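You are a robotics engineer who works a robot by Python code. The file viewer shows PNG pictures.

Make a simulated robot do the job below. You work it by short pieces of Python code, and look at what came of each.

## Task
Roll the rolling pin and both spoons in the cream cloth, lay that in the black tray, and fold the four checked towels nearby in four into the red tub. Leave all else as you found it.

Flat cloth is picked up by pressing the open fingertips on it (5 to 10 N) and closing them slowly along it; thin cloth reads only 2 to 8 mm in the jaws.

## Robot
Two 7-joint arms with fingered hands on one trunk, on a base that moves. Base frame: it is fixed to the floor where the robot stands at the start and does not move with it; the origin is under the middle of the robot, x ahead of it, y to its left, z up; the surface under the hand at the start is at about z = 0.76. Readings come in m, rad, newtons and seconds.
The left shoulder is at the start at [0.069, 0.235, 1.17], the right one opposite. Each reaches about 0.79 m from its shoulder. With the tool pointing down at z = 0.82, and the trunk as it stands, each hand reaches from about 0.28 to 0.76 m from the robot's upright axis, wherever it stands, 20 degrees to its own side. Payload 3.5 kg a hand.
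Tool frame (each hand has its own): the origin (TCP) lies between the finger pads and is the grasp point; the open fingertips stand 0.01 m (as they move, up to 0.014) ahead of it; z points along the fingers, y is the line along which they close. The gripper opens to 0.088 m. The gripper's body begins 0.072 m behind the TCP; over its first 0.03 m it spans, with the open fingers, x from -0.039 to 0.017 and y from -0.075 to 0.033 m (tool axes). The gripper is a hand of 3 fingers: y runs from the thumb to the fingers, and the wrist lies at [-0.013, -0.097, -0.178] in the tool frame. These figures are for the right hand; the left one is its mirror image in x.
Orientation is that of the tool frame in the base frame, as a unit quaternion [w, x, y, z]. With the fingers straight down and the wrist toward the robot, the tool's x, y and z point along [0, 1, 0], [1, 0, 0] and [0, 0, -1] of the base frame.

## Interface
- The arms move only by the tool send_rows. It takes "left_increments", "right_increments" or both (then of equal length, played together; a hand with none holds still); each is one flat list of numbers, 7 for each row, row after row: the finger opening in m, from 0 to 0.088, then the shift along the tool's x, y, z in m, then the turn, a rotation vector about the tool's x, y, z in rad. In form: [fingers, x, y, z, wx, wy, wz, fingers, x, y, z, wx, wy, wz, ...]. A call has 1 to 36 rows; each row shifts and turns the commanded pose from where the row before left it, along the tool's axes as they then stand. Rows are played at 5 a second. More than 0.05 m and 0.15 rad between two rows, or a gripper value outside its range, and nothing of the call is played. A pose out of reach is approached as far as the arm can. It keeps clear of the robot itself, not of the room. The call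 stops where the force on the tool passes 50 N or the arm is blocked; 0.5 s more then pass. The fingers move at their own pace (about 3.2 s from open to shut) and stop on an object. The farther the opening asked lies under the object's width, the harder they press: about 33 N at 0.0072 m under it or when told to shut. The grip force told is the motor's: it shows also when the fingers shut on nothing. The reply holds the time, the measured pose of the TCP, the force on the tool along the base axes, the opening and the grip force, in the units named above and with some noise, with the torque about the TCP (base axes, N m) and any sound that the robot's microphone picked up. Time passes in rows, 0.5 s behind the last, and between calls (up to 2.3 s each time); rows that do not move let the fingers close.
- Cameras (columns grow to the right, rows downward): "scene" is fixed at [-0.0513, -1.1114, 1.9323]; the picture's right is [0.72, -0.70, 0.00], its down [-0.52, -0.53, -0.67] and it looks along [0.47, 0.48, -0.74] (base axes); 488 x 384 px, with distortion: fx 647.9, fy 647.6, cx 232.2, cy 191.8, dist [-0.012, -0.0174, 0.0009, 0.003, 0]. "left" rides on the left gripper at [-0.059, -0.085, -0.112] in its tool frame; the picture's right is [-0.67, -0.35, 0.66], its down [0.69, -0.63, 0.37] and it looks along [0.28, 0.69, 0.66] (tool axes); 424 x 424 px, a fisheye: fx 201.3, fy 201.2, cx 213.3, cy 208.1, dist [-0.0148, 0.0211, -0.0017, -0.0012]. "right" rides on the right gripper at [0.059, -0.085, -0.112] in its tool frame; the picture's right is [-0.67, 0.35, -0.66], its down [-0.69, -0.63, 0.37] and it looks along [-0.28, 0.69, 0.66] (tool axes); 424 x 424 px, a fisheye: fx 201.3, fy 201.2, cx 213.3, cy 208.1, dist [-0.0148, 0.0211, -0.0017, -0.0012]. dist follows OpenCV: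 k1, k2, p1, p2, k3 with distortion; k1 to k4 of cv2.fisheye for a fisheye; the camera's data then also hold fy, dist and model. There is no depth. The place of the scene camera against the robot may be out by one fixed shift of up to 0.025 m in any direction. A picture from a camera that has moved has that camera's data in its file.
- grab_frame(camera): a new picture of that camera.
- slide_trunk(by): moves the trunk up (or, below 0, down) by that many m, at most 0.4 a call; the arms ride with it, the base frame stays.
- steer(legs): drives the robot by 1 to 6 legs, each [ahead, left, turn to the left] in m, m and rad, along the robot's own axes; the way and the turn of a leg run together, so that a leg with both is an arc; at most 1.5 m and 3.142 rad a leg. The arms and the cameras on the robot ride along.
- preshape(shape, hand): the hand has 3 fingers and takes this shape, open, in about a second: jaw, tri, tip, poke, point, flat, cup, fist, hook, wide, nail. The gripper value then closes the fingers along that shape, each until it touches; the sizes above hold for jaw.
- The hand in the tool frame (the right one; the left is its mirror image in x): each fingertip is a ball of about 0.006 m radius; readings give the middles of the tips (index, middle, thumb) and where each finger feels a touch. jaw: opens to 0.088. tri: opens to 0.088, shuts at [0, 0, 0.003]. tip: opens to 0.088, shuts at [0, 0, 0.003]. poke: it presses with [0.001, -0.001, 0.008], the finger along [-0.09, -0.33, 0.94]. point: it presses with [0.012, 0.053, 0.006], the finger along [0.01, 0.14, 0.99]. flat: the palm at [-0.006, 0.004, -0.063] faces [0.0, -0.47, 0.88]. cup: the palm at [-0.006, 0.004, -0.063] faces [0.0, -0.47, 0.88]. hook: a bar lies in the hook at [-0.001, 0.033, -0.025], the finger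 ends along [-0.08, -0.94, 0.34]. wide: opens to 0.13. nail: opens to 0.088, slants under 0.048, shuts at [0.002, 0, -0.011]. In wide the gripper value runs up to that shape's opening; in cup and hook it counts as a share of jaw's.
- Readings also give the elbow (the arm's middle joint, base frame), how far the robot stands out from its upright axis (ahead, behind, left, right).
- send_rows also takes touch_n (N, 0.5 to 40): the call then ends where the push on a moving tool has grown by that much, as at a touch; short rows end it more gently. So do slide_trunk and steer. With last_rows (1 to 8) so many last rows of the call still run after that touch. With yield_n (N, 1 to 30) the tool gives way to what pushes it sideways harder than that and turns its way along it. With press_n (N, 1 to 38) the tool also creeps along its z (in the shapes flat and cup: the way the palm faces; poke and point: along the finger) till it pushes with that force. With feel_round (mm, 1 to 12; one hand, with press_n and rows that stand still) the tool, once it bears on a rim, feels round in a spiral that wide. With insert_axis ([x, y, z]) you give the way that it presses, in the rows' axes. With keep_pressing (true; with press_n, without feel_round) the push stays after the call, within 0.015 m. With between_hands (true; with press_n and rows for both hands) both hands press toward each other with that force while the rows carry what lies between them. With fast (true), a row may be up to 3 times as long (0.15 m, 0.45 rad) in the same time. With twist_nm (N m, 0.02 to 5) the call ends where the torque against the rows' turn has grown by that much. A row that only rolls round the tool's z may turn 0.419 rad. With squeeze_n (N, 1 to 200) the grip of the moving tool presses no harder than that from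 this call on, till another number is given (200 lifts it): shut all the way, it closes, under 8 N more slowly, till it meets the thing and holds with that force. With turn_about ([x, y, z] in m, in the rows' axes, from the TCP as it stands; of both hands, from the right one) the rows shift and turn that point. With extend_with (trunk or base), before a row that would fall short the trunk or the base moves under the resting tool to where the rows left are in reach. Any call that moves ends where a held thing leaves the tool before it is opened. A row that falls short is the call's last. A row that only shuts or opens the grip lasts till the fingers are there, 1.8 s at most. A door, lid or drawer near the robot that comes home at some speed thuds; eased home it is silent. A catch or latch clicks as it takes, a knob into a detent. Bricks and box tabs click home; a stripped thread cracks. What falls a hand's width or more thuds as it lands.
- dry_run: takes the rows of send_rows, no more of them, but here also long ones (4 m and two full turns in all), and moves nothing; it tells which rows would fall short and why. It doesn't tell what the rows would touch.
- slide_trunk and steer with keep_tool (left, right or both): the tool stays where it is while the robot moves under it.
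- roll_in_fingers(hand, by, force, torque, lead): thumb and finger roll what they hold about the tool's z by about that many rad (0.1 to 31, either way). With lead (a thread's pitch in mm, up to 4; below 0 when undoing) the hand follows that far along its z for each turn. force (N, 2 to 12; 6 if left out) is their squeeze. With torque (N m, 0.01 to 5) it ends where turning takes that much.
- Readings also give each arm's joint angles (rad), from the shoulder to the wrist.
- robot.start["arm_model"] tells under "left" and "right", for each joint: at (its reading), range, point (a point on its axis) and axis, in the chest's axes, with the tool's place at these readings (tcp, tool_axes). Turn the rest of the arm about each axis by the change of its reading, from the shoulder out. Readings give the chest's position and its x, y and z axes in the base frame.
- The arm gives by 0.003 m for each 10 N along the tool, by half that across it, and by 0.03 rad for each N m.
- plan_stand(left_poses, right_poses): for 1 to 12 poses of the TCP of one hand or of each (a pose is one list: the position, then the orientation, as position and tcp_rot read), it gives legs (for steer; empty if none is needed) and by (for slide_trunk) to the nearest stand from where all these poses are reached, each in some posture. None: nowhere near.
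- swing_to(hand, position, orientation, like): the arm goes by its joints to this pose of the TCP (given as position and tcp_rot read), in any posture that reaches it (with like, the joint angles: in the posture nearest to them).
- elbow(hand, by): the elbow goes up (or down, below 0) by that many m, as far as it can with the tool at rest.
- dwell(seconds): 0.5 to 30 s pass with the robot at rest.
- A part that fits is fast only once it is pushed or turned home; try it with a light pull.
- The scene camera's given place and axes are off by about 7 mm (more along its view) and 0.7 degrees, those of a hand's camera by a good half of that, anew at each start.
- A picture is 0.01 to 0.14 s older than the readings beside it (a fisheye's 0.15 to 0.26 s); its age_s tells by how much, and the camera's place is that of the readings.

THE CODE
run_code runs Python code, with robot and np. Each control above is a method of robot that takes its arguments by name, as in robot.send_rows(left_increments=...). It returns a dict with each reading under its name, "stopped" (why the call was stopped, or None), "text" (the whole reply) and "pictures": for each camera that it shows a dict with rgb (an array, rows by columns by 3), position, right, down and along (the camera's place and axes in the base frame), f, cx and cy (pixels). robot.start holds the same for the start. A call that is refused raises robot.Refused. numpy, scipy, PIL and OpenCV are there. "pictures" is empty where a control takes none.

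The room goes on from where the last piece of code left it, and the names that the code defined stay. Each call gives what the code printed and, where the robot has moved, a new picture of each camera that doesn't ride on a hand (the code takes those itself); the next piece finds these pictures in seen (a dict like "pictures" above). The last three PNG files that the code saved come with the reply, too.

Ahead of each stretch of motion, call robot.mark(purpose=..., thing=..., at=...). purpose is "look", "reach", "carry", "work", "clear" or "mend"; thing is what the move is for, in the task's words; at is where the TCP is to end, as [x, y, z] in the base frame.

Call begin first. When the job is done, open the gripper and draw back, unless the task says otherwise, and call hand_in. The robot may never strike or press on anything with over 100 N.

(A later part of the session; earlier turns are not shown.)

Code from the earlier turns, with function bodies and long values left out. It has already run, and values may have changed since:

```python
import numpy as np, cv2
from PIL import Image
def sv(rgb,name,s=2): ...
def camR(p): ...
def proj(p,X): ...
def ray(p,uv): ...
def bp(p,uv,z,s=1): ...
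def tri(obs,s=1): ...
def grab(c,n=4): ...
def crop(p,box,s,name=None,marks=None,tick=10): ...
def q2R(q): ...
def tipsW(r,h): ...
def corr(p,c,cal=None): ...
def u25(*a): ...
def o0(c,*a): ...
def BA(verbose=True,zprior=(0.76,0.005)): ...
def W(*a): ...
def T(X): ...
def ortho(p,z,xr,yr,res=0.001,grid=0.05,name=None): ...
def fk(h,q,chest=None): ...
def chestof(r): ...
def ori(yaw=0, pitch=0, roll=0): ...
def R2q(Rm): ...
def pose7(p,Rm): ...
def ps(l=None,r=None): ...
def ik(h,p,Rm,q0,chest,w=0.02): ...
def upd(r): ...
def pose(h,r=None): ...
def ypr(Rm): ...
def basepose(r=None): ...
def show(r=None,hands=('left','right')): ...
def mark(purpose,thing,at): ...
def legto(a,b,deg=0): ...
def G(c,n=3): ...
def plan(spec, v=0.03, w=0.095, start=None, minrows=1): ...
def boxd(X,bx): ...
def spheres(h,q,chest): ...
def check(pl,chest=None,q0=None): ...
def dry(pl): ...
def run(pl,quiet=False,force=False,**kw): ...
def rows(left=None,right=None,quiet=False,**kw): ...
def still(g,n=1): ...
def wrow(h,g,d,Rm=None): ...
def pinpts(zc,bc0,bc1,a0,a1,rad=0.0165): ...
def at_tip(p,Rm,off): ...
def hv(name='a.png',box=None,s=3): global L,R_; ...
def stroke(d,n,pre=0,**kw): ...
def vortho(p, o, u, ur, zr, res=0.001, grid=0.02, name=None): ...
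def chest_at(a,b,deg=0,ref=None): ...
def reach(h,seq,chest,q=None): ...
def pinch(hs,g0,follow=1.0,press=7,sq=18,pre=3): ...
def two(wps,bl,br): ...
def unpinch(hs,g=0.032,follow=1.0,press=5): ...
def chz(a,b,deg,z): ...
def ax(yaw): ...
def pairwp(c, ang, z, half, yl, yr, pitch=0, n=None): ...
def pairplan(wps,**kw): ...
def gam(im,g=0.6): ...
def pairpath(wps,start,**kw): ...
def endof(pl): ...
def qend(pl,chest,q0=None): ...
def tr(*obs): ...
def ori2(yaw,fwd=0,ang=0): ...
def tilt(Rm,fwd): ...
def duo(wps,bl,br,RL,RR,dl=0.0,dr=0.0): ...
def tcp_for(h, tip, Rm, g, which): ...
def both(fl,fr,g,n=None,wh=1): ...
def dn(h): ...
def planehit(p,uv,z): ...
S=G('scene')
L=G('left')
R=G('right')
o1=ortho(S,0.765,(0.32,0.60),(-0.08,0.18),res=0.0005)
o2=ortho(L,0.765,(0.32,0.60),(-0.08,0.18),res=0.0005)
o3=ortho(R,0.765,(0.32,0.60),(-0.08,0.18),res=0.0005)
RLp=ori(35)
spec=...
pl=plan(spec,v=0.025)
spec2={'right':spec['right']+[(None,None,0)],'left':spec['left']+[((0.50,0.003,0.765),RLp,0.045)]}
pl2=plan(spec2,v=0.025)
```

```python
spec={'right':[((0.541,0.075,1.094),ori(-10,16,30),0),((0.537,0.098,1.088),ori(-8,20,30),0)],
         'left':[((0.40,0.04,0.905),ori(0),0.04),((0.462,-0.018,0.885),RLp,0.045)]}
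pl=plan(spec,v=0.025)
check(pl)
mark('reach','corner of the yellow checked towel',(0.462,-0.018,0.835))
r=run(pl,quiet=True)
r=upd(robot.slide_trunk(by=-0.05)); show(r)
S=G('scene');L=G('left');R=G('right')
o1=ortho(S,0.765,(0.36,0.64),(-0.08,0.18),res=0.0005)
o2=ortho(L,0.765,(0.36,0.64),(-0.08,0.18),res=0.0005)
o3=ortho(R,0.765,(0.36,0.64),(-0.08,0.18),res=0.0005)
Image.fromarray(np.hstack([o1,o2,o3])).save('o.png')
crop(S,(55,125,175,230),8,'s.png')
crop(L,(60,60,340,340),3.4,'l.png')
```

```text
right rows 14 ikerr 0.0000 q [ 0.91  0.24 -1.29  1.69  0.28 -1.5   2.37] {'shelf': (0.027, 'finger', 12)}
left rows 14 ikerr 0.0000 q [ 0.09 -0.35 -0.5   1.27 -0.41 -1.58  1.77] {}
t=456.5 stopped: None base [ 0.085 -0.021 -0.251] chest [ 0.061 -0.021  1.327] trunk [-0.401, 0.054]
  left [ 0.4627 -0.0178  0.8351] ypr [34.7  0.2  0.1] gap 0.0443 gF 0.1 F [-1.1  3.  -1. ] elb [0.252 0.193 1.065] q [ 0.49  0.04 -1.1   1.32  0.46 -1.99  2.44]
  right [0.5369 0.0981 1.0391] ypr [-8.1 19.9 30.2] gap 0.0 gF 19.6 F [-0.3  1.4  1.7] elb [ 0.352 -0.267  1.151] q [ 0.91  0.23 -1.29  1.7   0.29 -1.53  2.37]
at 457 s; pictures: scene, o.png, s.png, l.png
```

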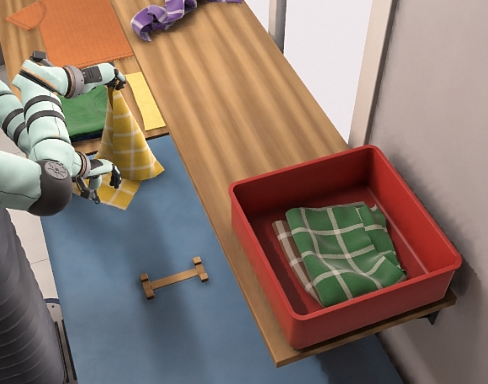

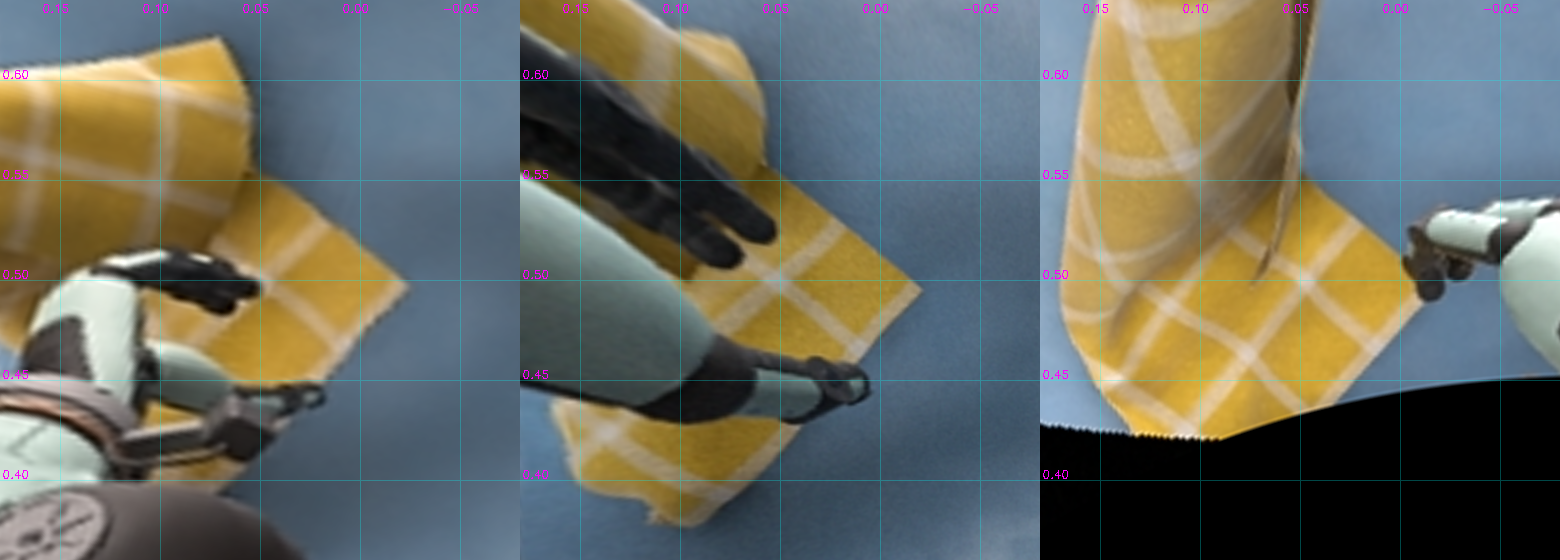

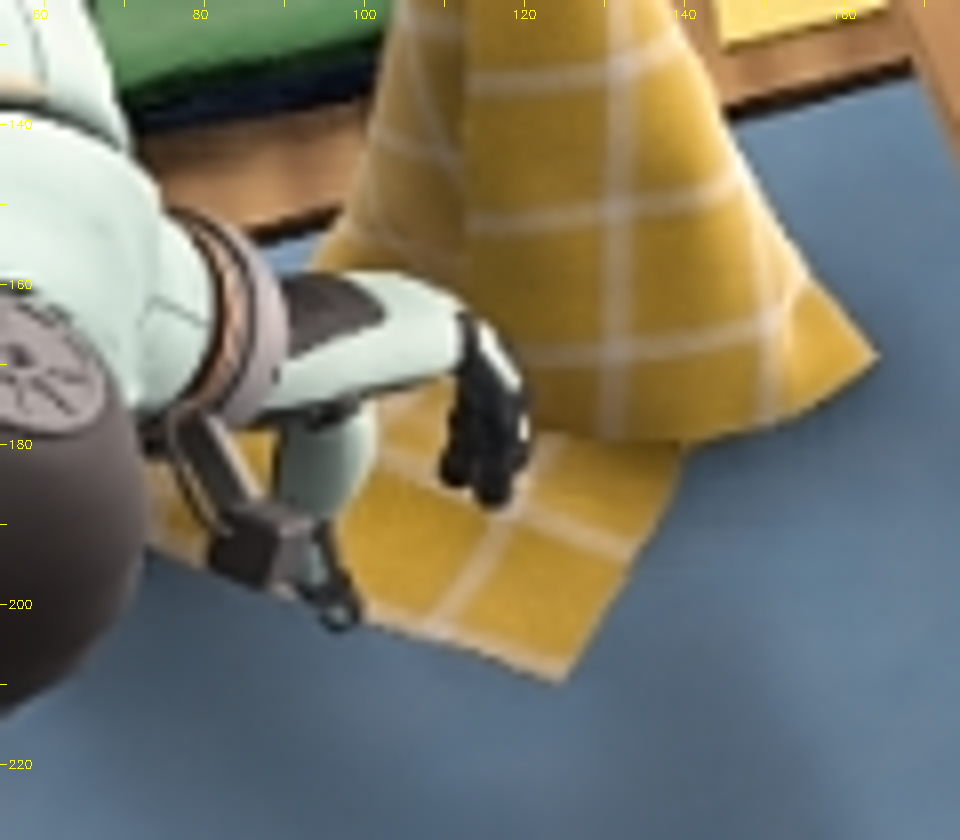

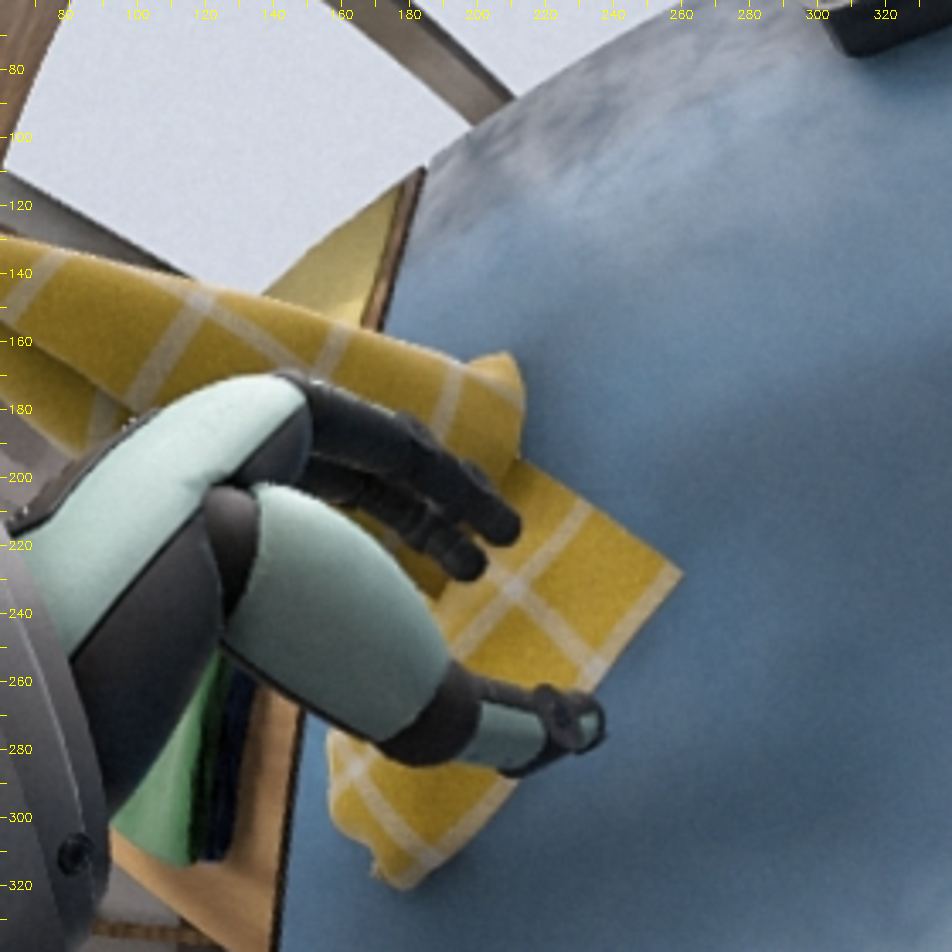

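```python
Dc=planehit(L,(260,228.5),0.763); E1=planehit(L,(213,194),0.764); E2=planehit(L,(235,257),0.763); print(Dc,E1,E2)
u=(E1-Dc)[:2]; u/=np.linalg.norm(u); nrm=np.array([-u[1],u[0]]); print(np.degrees(np.arctan2(u[1],u[0])))
P=Dc[:2]+0.032*u+0.015*nrm; print(P)
RLp=ori(48)
pl=plan({'left':[((P[0]-0.006,P[1]-0.006,0.80),RLp,0.032),((P[0],P[1],0.7745),RLp,0.032,3)]},v=0.02)
check(pl); print(dry(pl))
```

```text
[ 0.496 -0.019  0.763] [0.558 0.057 0.764] [0.466 0.012 0.763]
50.792796495032135
[0.5046 0.0153]
left rows 6 ikerr 0.0000 q [ 0.62 -0.07 -1.09  0.8   0.43 -1.67  2.52] {'table': (0.036, 'finger', 6)}
every row is in reach
at 457 s; pictures: scene
```

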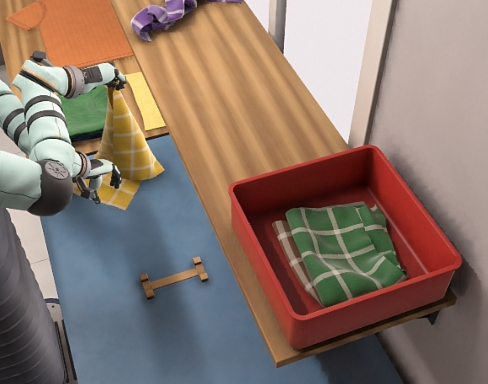

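```python
mark('reach','corner of the yellow checked towel',(P[0],P[1],0.771))
r=run(pl)
r=pinch(['left'],0.032,follow=1.0,press=12)
S=G('scene');L=G('left');R=G('right')
crop(S,(75,135,175,230),9,'s.png')
crop(L,(150,170,290,320),6,'l.png')
print([l for l in r['text'].split('\n') if 'touch' in l])
```

```text
t=458.9 stopped: None base [ 0.085 -0.021 -0.251] chest [ 0.061 -0.021  1.327] trunk [-0.401, 0.054]
  left [0.5049 0.0156 0.7739] ypr [48.3 -0.2  0.1] gap 0.0311 gF 0.1 F [0.4 1.6 0.1] elb [0.286 0.16  1.091] q [ 0.65 -0.04 -1.17  0.83  0.52 -1.7   2.57]
  > left joints allow a turn about the tool's z of: [2.618, -0.175]
t=461.4 stopped: None base [ 0.085 -0.021 -0.251] chest [ 0.059 -0.021  1.327] trunk [-0.401, 0.054]
  left [0.5148 0.0238 0.7698] ypr [48.1 -0.   0. ] gap 0.0084 gF 18.3 F [-1.  -0.4 10.3] elb [0.29  0.158 1.094] q [ 0.67 -0.04 -1.17  0.78  0.51 -1.63  2.53]
  > left_mean force: [-2.4, 0.81, 13.06]
  > right_mean force: [2.6, 1.82, -0.94]
  > left joints allow a turn about the tool's z of: [2.618, -0.175]
[]
at 462 s; pictures: scene, s.png, l.png
```

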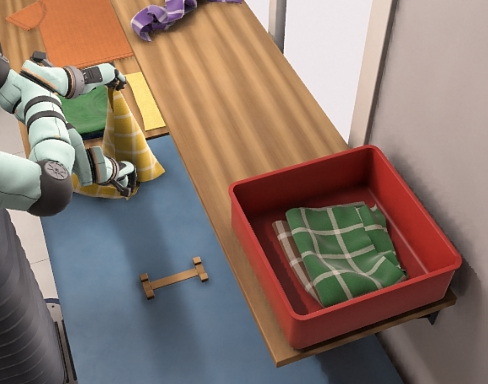

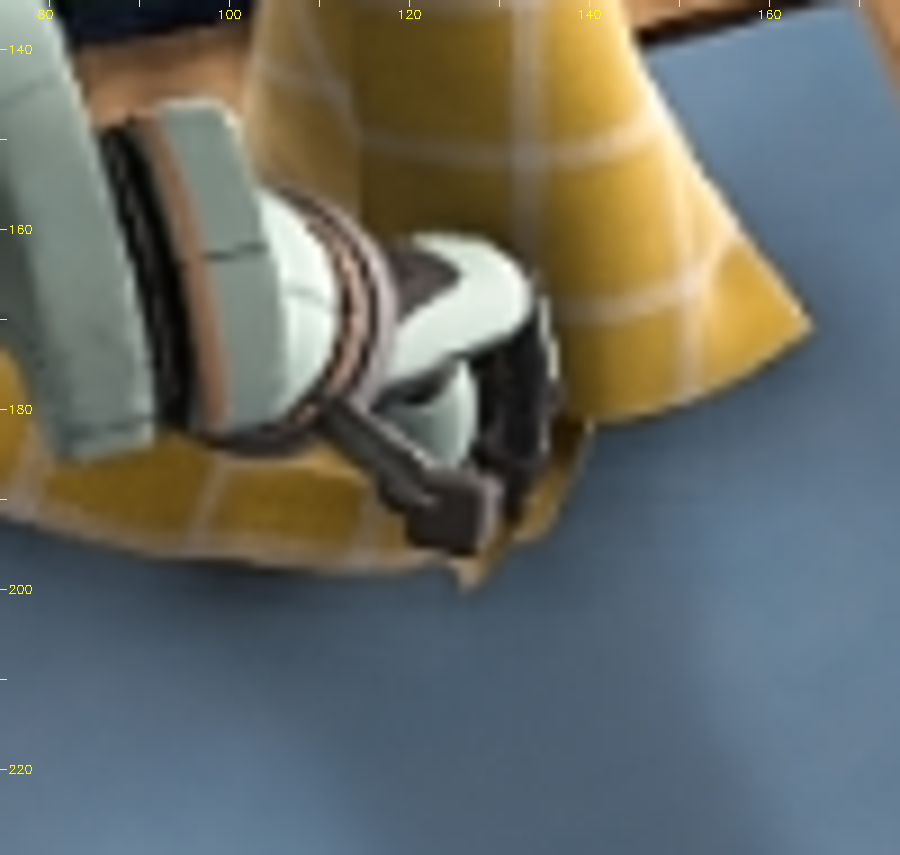

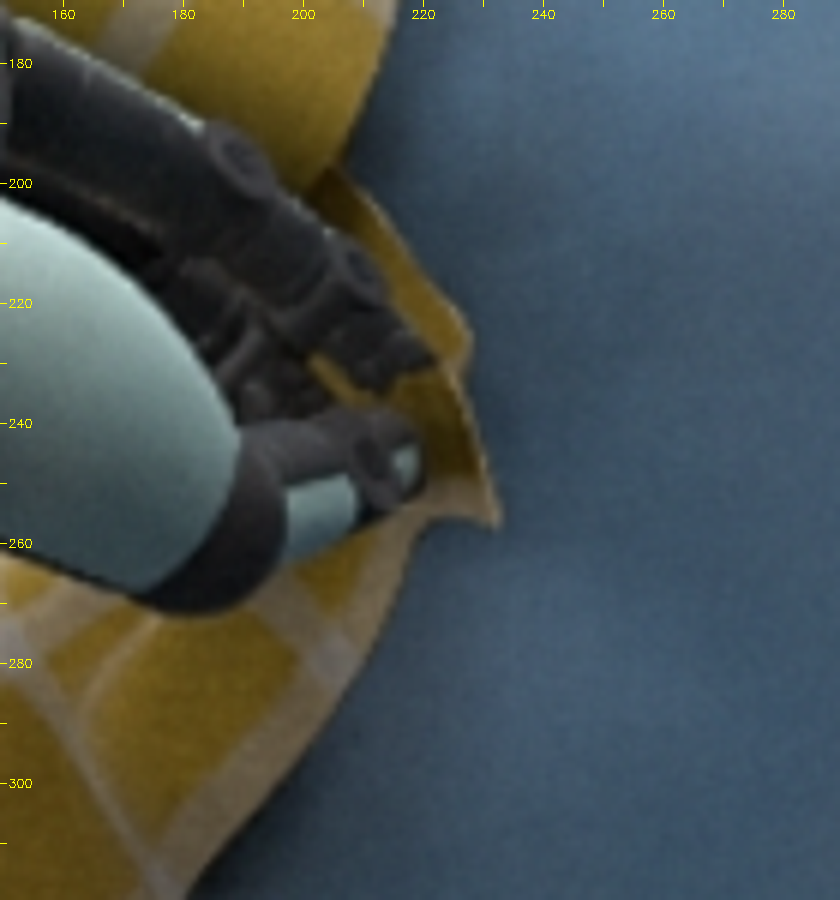

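```python
RL=ori(-88); RR=ori(15,0,28)
spec={'left':[((0.495,0.022,0.79),ori(40),0),((0.45,0.045,0.84),ori(0),0),((0.405,0.095,0.93),ori(-50),0),((0.37,0.135,1.03),ori(-82),0),((0.365,0.142,1.055),RL,0)],
      'right':[((0.525,0.06,1.05),ori(-6,17,30),0),((0.50,-0.04,1.07),ori(0,12,29),0),((0.44,-0.125,1.075),ori(8,6,28),0),((0.38,-0.16,1.065),ori(13,1,28),0),((0.365,-0.168,1.055),RR,0)]}
pl=plan(spec,v=0.03)
check(pl); print(dry(pl))
d=np.linalg.norm(pl['left']['P']-pl['right']['P'],axis=1); print(np.round(d,3))
```

```text
left rows 26 ikerr 0.0002 q [ 1.95  1.14 -2.52  2.33  0.03  0.06  1.19] {'table': (0.032, 'finger', 0)}
right rows 26 ikerr 0.0072 q [-0.14  0.22 -0.01  2.46  1.4  -1.98  0.92] {'shelf': (0.012, 'finger', 0)}
every row is in reach
[0.279 0.27  0.261 0.257 0.254 0.252 0.251 0.251 0.251 0.25  0.25  0.249 0.25  0.251 0.252 0.255 0.257 0.26  0.263 0.267 0.27  0.274 0.278 0.283
 0.29  0.299 0.31 ]
at 462 s; pictures: scene
```

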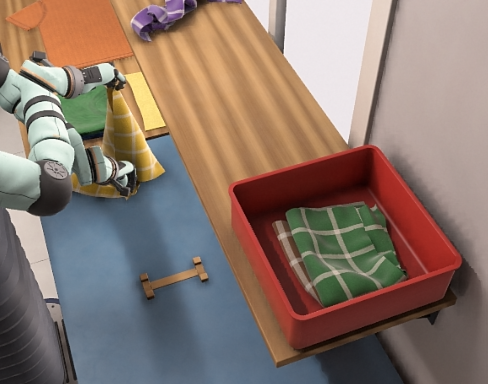

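```python
spec['left'][-2:]=[((0.38,0.135,1.025),ori(-82),0),((0.375,0.142,1.05),RL,0)]
spec['right'][-2:]=[((0.39,-0.16,1.06),ori(13,1,28),0),((0.375,-0.168,1.05),RR,0)]
pl=plan(spec,v=0.03)
mark('work','yellow checked towel',(0.375,0.142,1.05))
r=run(pl)
S=G('scene');L=G('left');R=G('right')
crop(S,(0,0,244,300),3.4,'s.png',tick=20)
crop(L,(0,0,424,424),2.2,'l.png',tick=20)
crop(R,(0,0,424,424),2.2,'r.png',tick=20)
```

```text
t=468.4 stopped: None base [ 0.085 -0.021 -0.251] chest [ 0.06  -0.022  1.327] trunk [-0.401, 0.054]
  left [0.373  0.1434 1.0466] ypr [-87.7   0.1  -0.1] gap 0.0046 gF 18.1 F [ 0.5 -0.1 -1.6] elb [0.333 0.391 1.467] q [ 1.94  1.11 -2.54  2.3   0.54  0.09  0.66]
  right [ 0.3753 -0.169   1.0507] ypr [15.1  0.1 27.6] gap 0.0 gF 19.8 F [ 1.3  1.  -0.2] elb [ 0.191 -0.542  1.258] q [ 0.43  1.34 -0.94  2.51  0.81 -0.87  1.59]
  > left joints allow a turn about the tool's z of: [0.0, -0.524]
  > right joints allow a turn about the tool's z of: [0.0, -0.524]
at 469 s; pictures: scene, s.png, l.png, r.png
```

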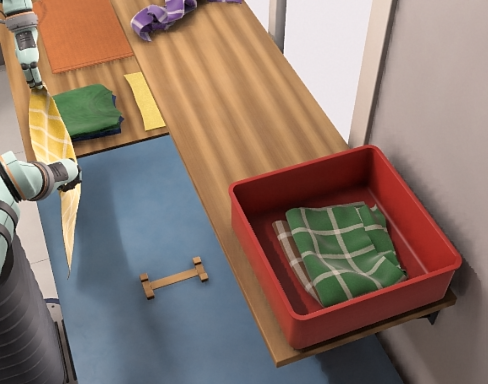

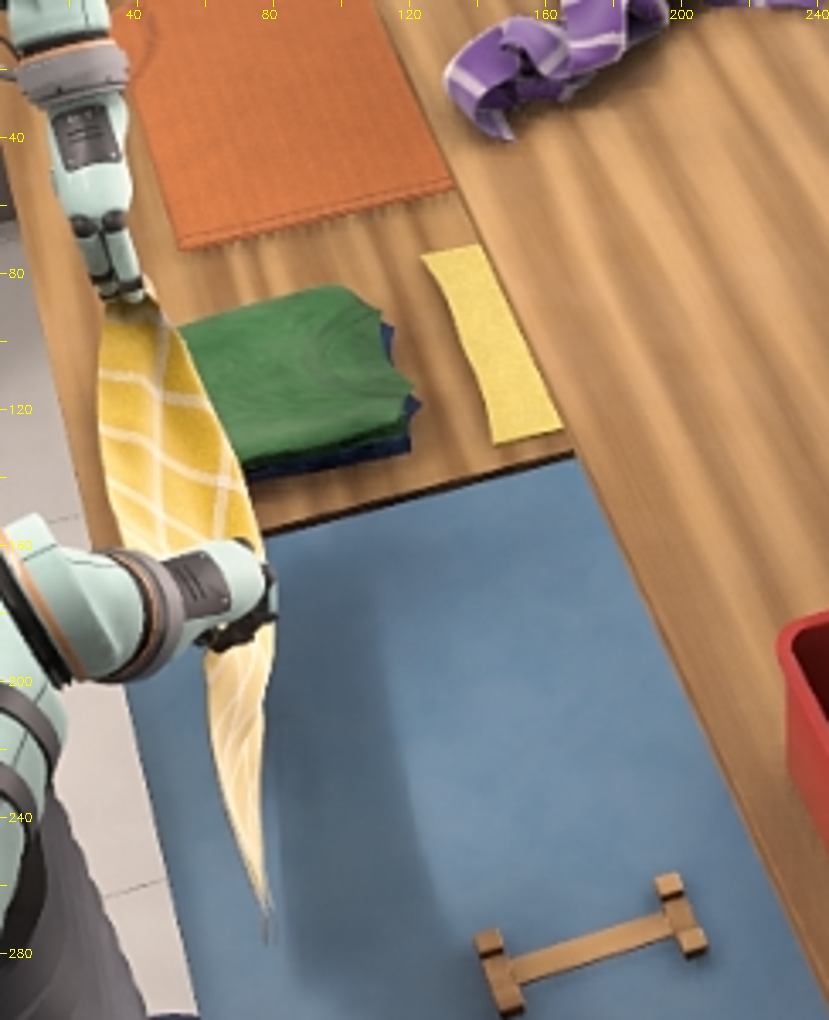

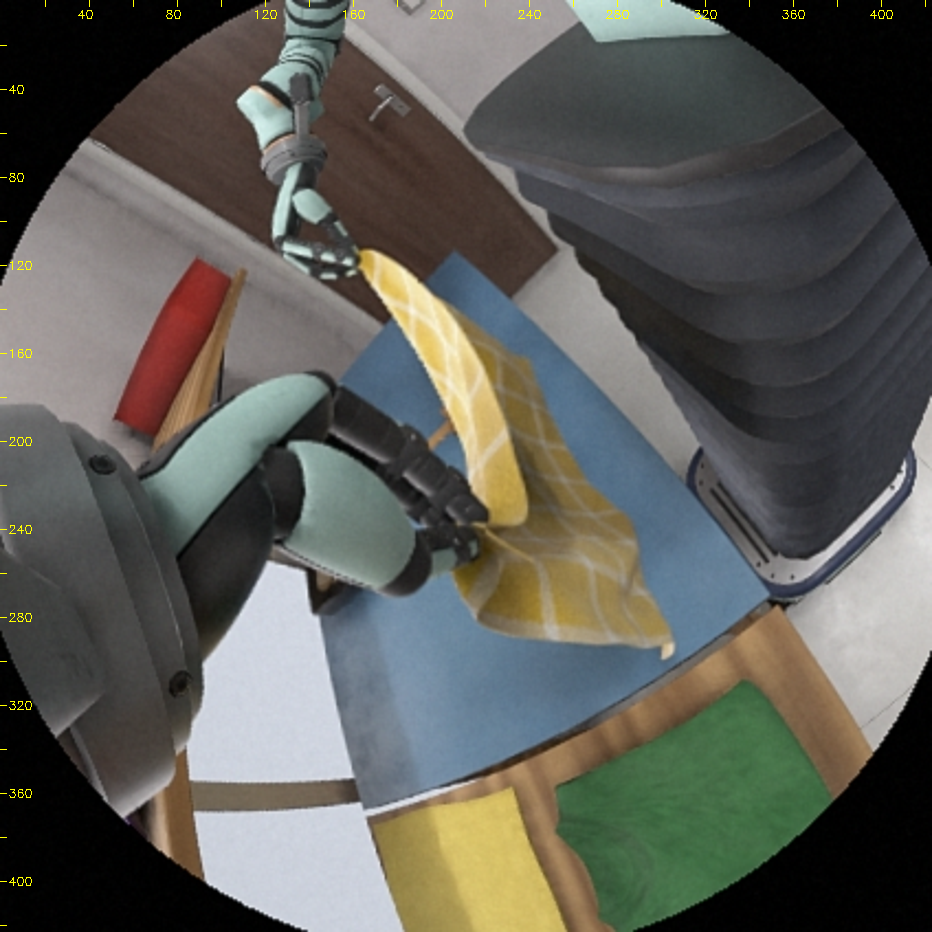

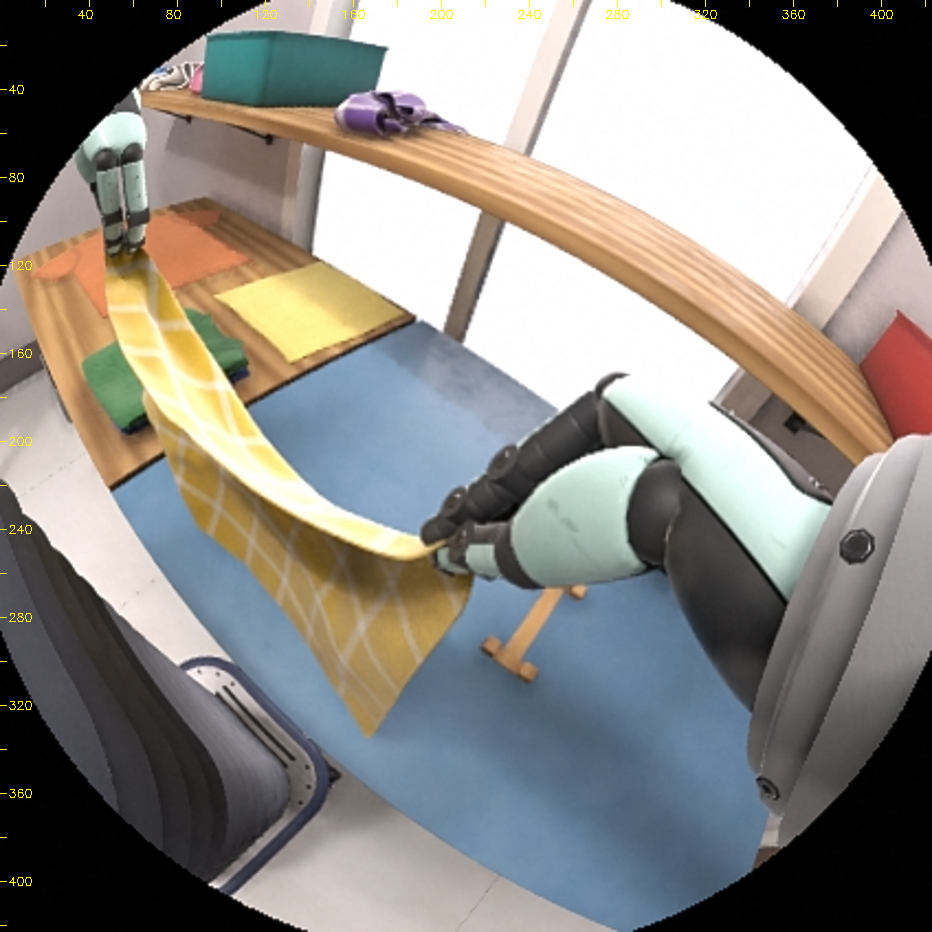

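```python
crop(L,(180,200,330,320),6,'l.png')
crop(R,(30,100,230,350),4,'r.png')
Bc=tr((S,(78.3,277)),(R,(167.3,335)))
for z in (0.76,0.78,0.8): print(z,planehit(L,(302,292),z),planehit(L,(303,298),z),planehit(L,(287,235),z),planehit(R,(92,240),z),planehit(R,(68,178),z))
```

```text
[ 0.3499 -0.1883  0.7809] [array([-3.7,  2. ]), array([ 2.4, -3.7])]
0.76 [0.401 0.163 0.76 ] [0.405 0.175 0.76 ] [0.364 0.041 0.76 ] [0.369 0.078 0.76 ] [0.418 0.316 0.76 ]
0.78 [0.396 0.167 0.78 ] [0.4   0.178 0.78 ] [0.361 0.051 0.78 ] [0.365 0.065 0.78 ] [0.413 0.291 0.78 ]
0.8 [0.392 0.17  0.8  ] [0.395 0.181 0.8  ] [0.358 0.06  0.8  ] [0.362 0.052 0.8  ] [0.407 0.267 0.8  ]
at 469 s; pictures: l.png, r.png
```

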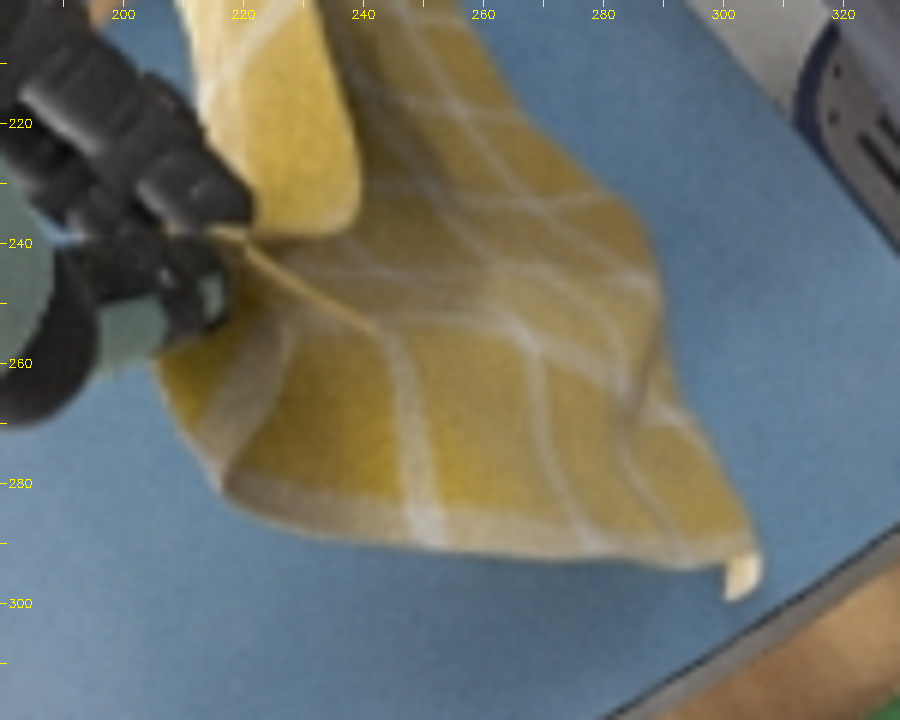

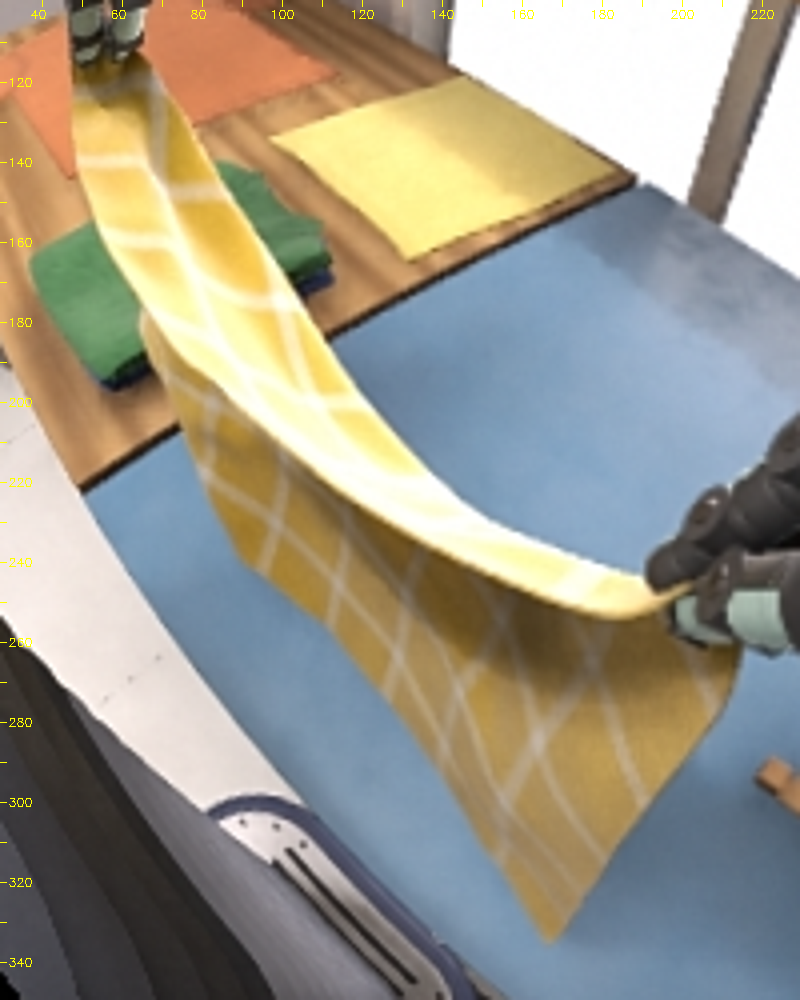

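```python
bl,br=0.152,-0.178
pl=plan({'left':[((0.375,bl,1.047),RL,0,2)],'right':[((0.375,br,1.047),RR,0,2)]})
r=run(pl,quiet=True)
r=upd(robot.slide_trunk(by=0.035)); show(r)
S=G('scene');L=G('left');R=G('right')
crop(L,(120,80,340,330),3.6,'l.png')
crop(R,(30,90,230,350),3.6,'r.png')
```

```text
t=472.8 stopped: None base [ 0.085 -0.021 -0.251] chest [ 0.058 -0.021  1.362] trunk [-0.436, 0.019]
  left [0.3757 0.1529 1.0808] ypr [-88.   -0.1  -0.1] gap 0.0046 gF 18.3 F [-0.1 -0.7 -0.4] elb [0.329 0.394 1.503] q [ 1.94  1.12 -2.56  2.27  0.34  0.12  0.82]
  right [ 0.3755 -0.1768  1.0811] ypr [15.2 -0.1 28.2] gap 0.0 gF 19.9 F [0.4 0.2 0.4] elb [ 0.166 -0.542  1.272] q [ 0.26  1.29 -0.76  2.48  0.91 -0.88  1.43]
at 473 s; pictures: scene, l.png, r.png
```

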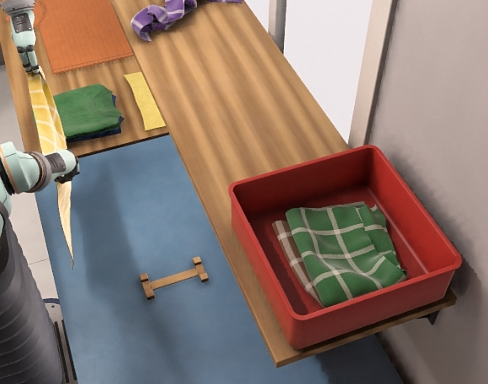

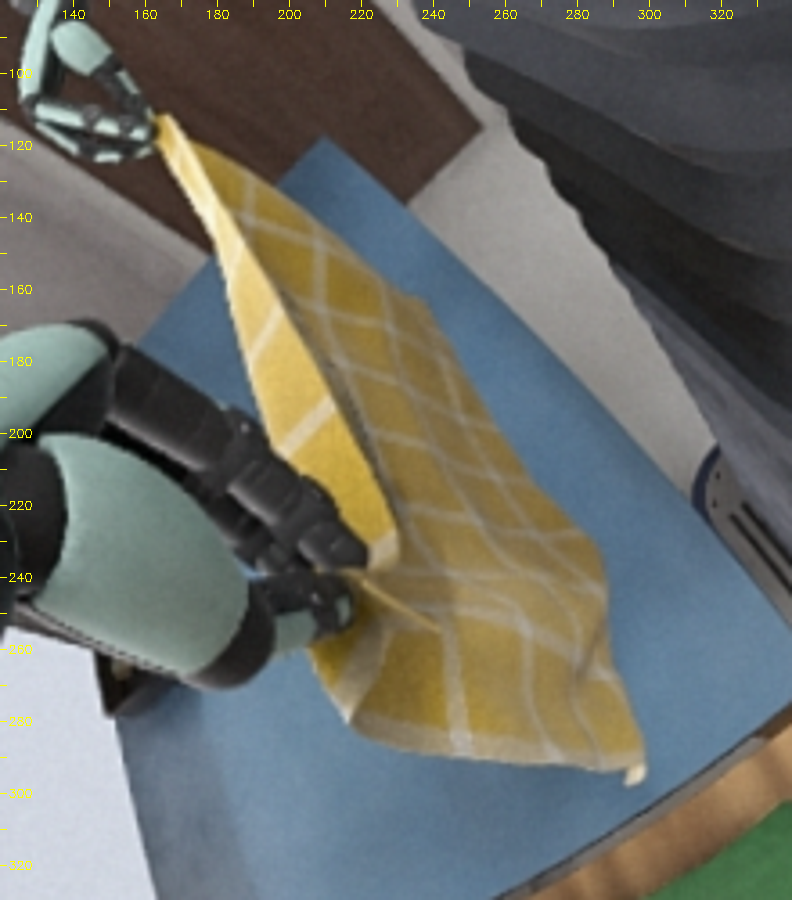

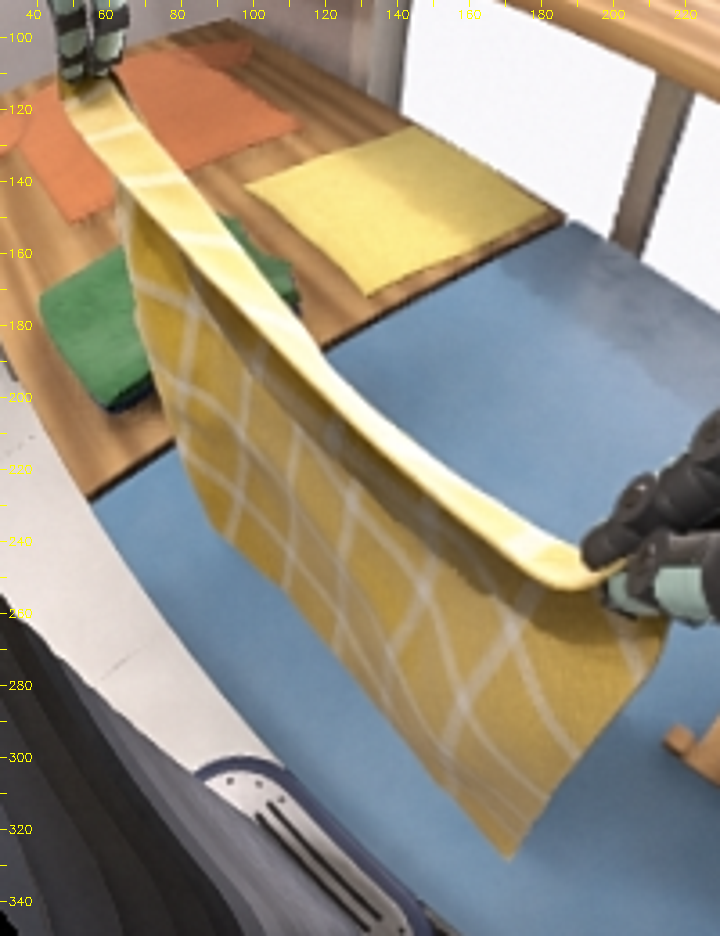

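```python
pl=plan(duo([(0.374,1.045,0),(0.384,1.01,0),(0.455,0.945,10),(0.55,0.868,24)],bl,br,RL,RR),v=0.025)
check(pl)
mark('work','yellow checked towel',(0.55,bl,0.868))
r=run(pl)
S=G('scene');L=G('left');R=G('right')
o1=ortho(S,0.763,(0.30,0.62),(-0.25,0.25),res=0.001)
o2=ortho(L,0.763,(0.30,0.62),(-0.25,0.25),res=0.001)
o3=ortho(R,0.763,(0.30,0.62),(-0.25,0.25),res=0.001)
Image.fromarray(np.hstack([o1,o2,o3])).resize((1800,384)).save('o.png')
crop(L,(0,0,424,424),2.2,'l.png',tick=20)
crop(R,(0,0,424,424),2.2,'r.png',tick=20)
```

```text
left rows 12 ikerr 0.0001 q [ 0.97  0.79 -1.78  1.3  -0.21  0.15  0.72] {}
right rows 12 ikerr 0.0001 q [ 0.35  0.64 -0.93  1.28  0.42  0.04  0.7 ] {}
t=475.9 stopped: None base [ 0.085 -0.021 -0.251] chest [ 0.059 -0.021  1.362] trunk [-0.436, 0.019]
  left [0.55   0.1514 0.8687] ypr [-88.2   0.8  24.1] gap 0.0046 gF 17.9 F [-0.7  0.6  0.7] elb [0.346 0.374 1.256] q [ 1.    0.79 -1.83  1.32  0.1   0.14  0.45]
  right [ 0.5495 -0.1796  0.8687] ypr [16.2 23.  21.3] gap 0.0 gF 20.3 F [-1.7  0.4  0.7] elb [ 0.21  -0.419  1.13 ] q [ 0.33  0.65 -0.9   1.31  0.3   0.01  0.82]
  > left joints allow a turn about the tool's z of: [3.84, -1.745]
  > right joints allow a turn about the tool's z of: [1.222, -1.745]
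at 476 s; pictures: scene, o.png, l.png, r.png
```

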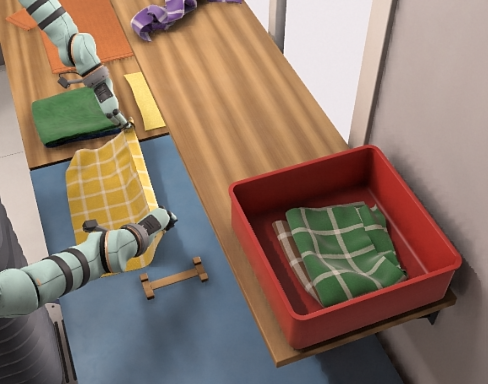

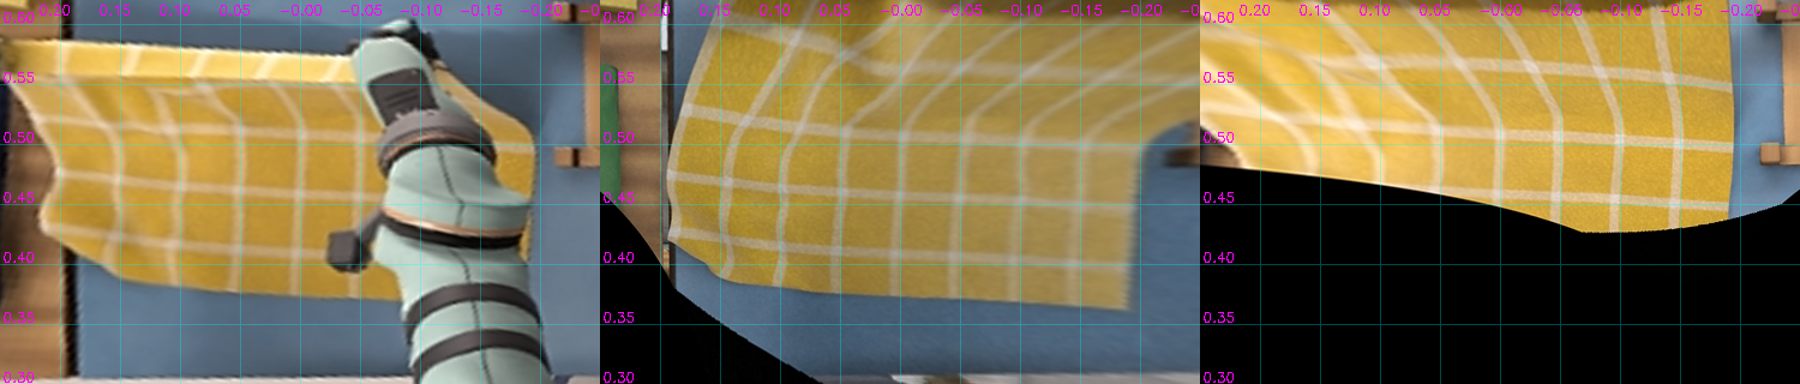

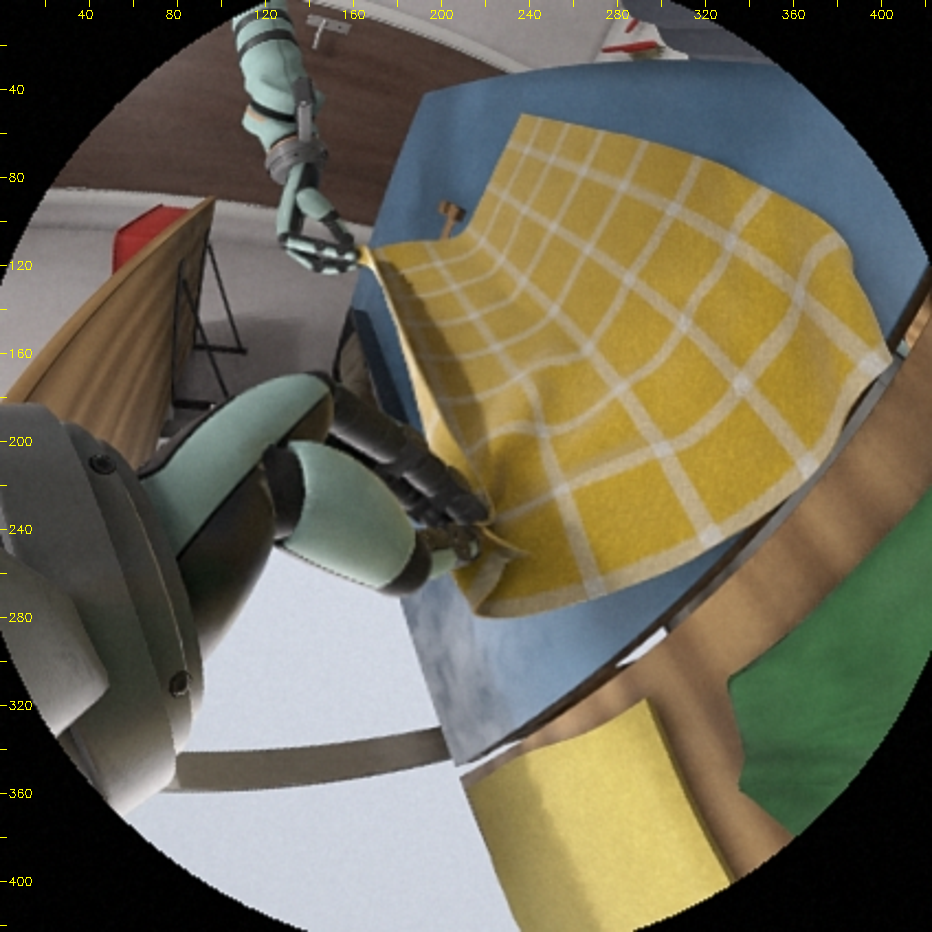

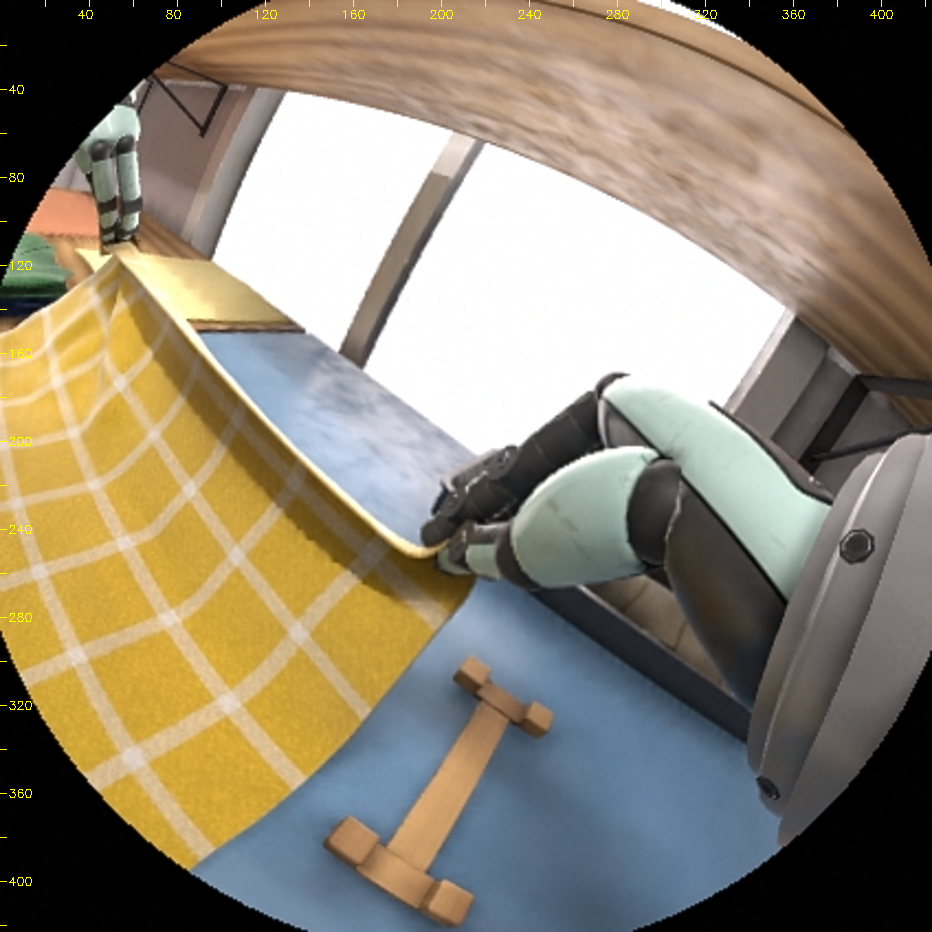

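```python
def wp(h,b,Rm,da,lst): return [((a+da,b,z),tilt(Rm,t),0)+tuple(x) for a,z,t,*x in lst]
spec={'left':wp('left',bl,RL,-0.002,[(0.49,0.857,20),(0.43,0.817,10),(0.405,0.789,2),(0.40,0.777,0,2)]),
      'right':wp('right',br,RR,-0.021,[(0.50,0.857,22),(0.433,0.817,20),(0.405,0.79,18),(0.40,0.779,18,2)])}
pl=plan(spec,v=0.022)
check(pl)
mark('work','yellow checked towel',(0.398,bl,0.777))
r=run(pl)
S=G('scene');L=G('left');R=G('right')
o1=ortho(S,0.766,(0.30,0.62),(-0.25,0.25),res=0.001)
o2=ortho(L,0.766,(0.30,0.62),(-0.25,0.25),res=0.001)
o3=ortho(R,0.766,(0.30,0.62),(-0.25,0.25),res=0.001)
Image.fromarray(np.hstack([o1,o2,o3])).resize((1800,384)).save('o.png')
crop(L,(60,60,380,380),3,'l.png',tick=20)
crop(R,(40,60,360,380),3,'r.png',tick=20)
```

```text
left rows 11 ikerr 0.0000 q [ 0.92  0.66 -2.09  1.26  0.14  0.29  0.6 ] {'table': (0.039, 'finger', 11)}
right rows 11 ikerr 0.0000 q [-0.07  0.57 -0.81  1.35  0.13  0.14  0.65] {}
t=478.7 stopped: None base [ 0.085 -0.021 -0.251] chest [ 0.057 -0.021  1.362] trunk [-0.436, 0.019]
  left [0.3977 0.1522 0.7768] ypr [-87.8   0.2   0. ] gap 0.0046 gF 18.0 F [-2.6 -0.4  1.9] elb [0.336 0.351 1.216] q [ 0.92  0.66 -2.09  1.26  0.17  0.29  0.57]
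  right [ 0.3798 -0.1779  0.7788] ypr [16.1 17.5 23.1] gap 0.0 gF 20.1 F [1.2 2.  1. ] elb [ 0.089 -0.408  1.098] q [-0.08  0.57 -0.81  1.35  0.14  0.14  0.64]
  > left joints allow a turn about the tool's z of: [4.014, -2.269]
  > right joints allow a turn about the tool's z of: [0.873, -4.538]
at 479 s; pictures: scene, o.png, l.png, r.png
```

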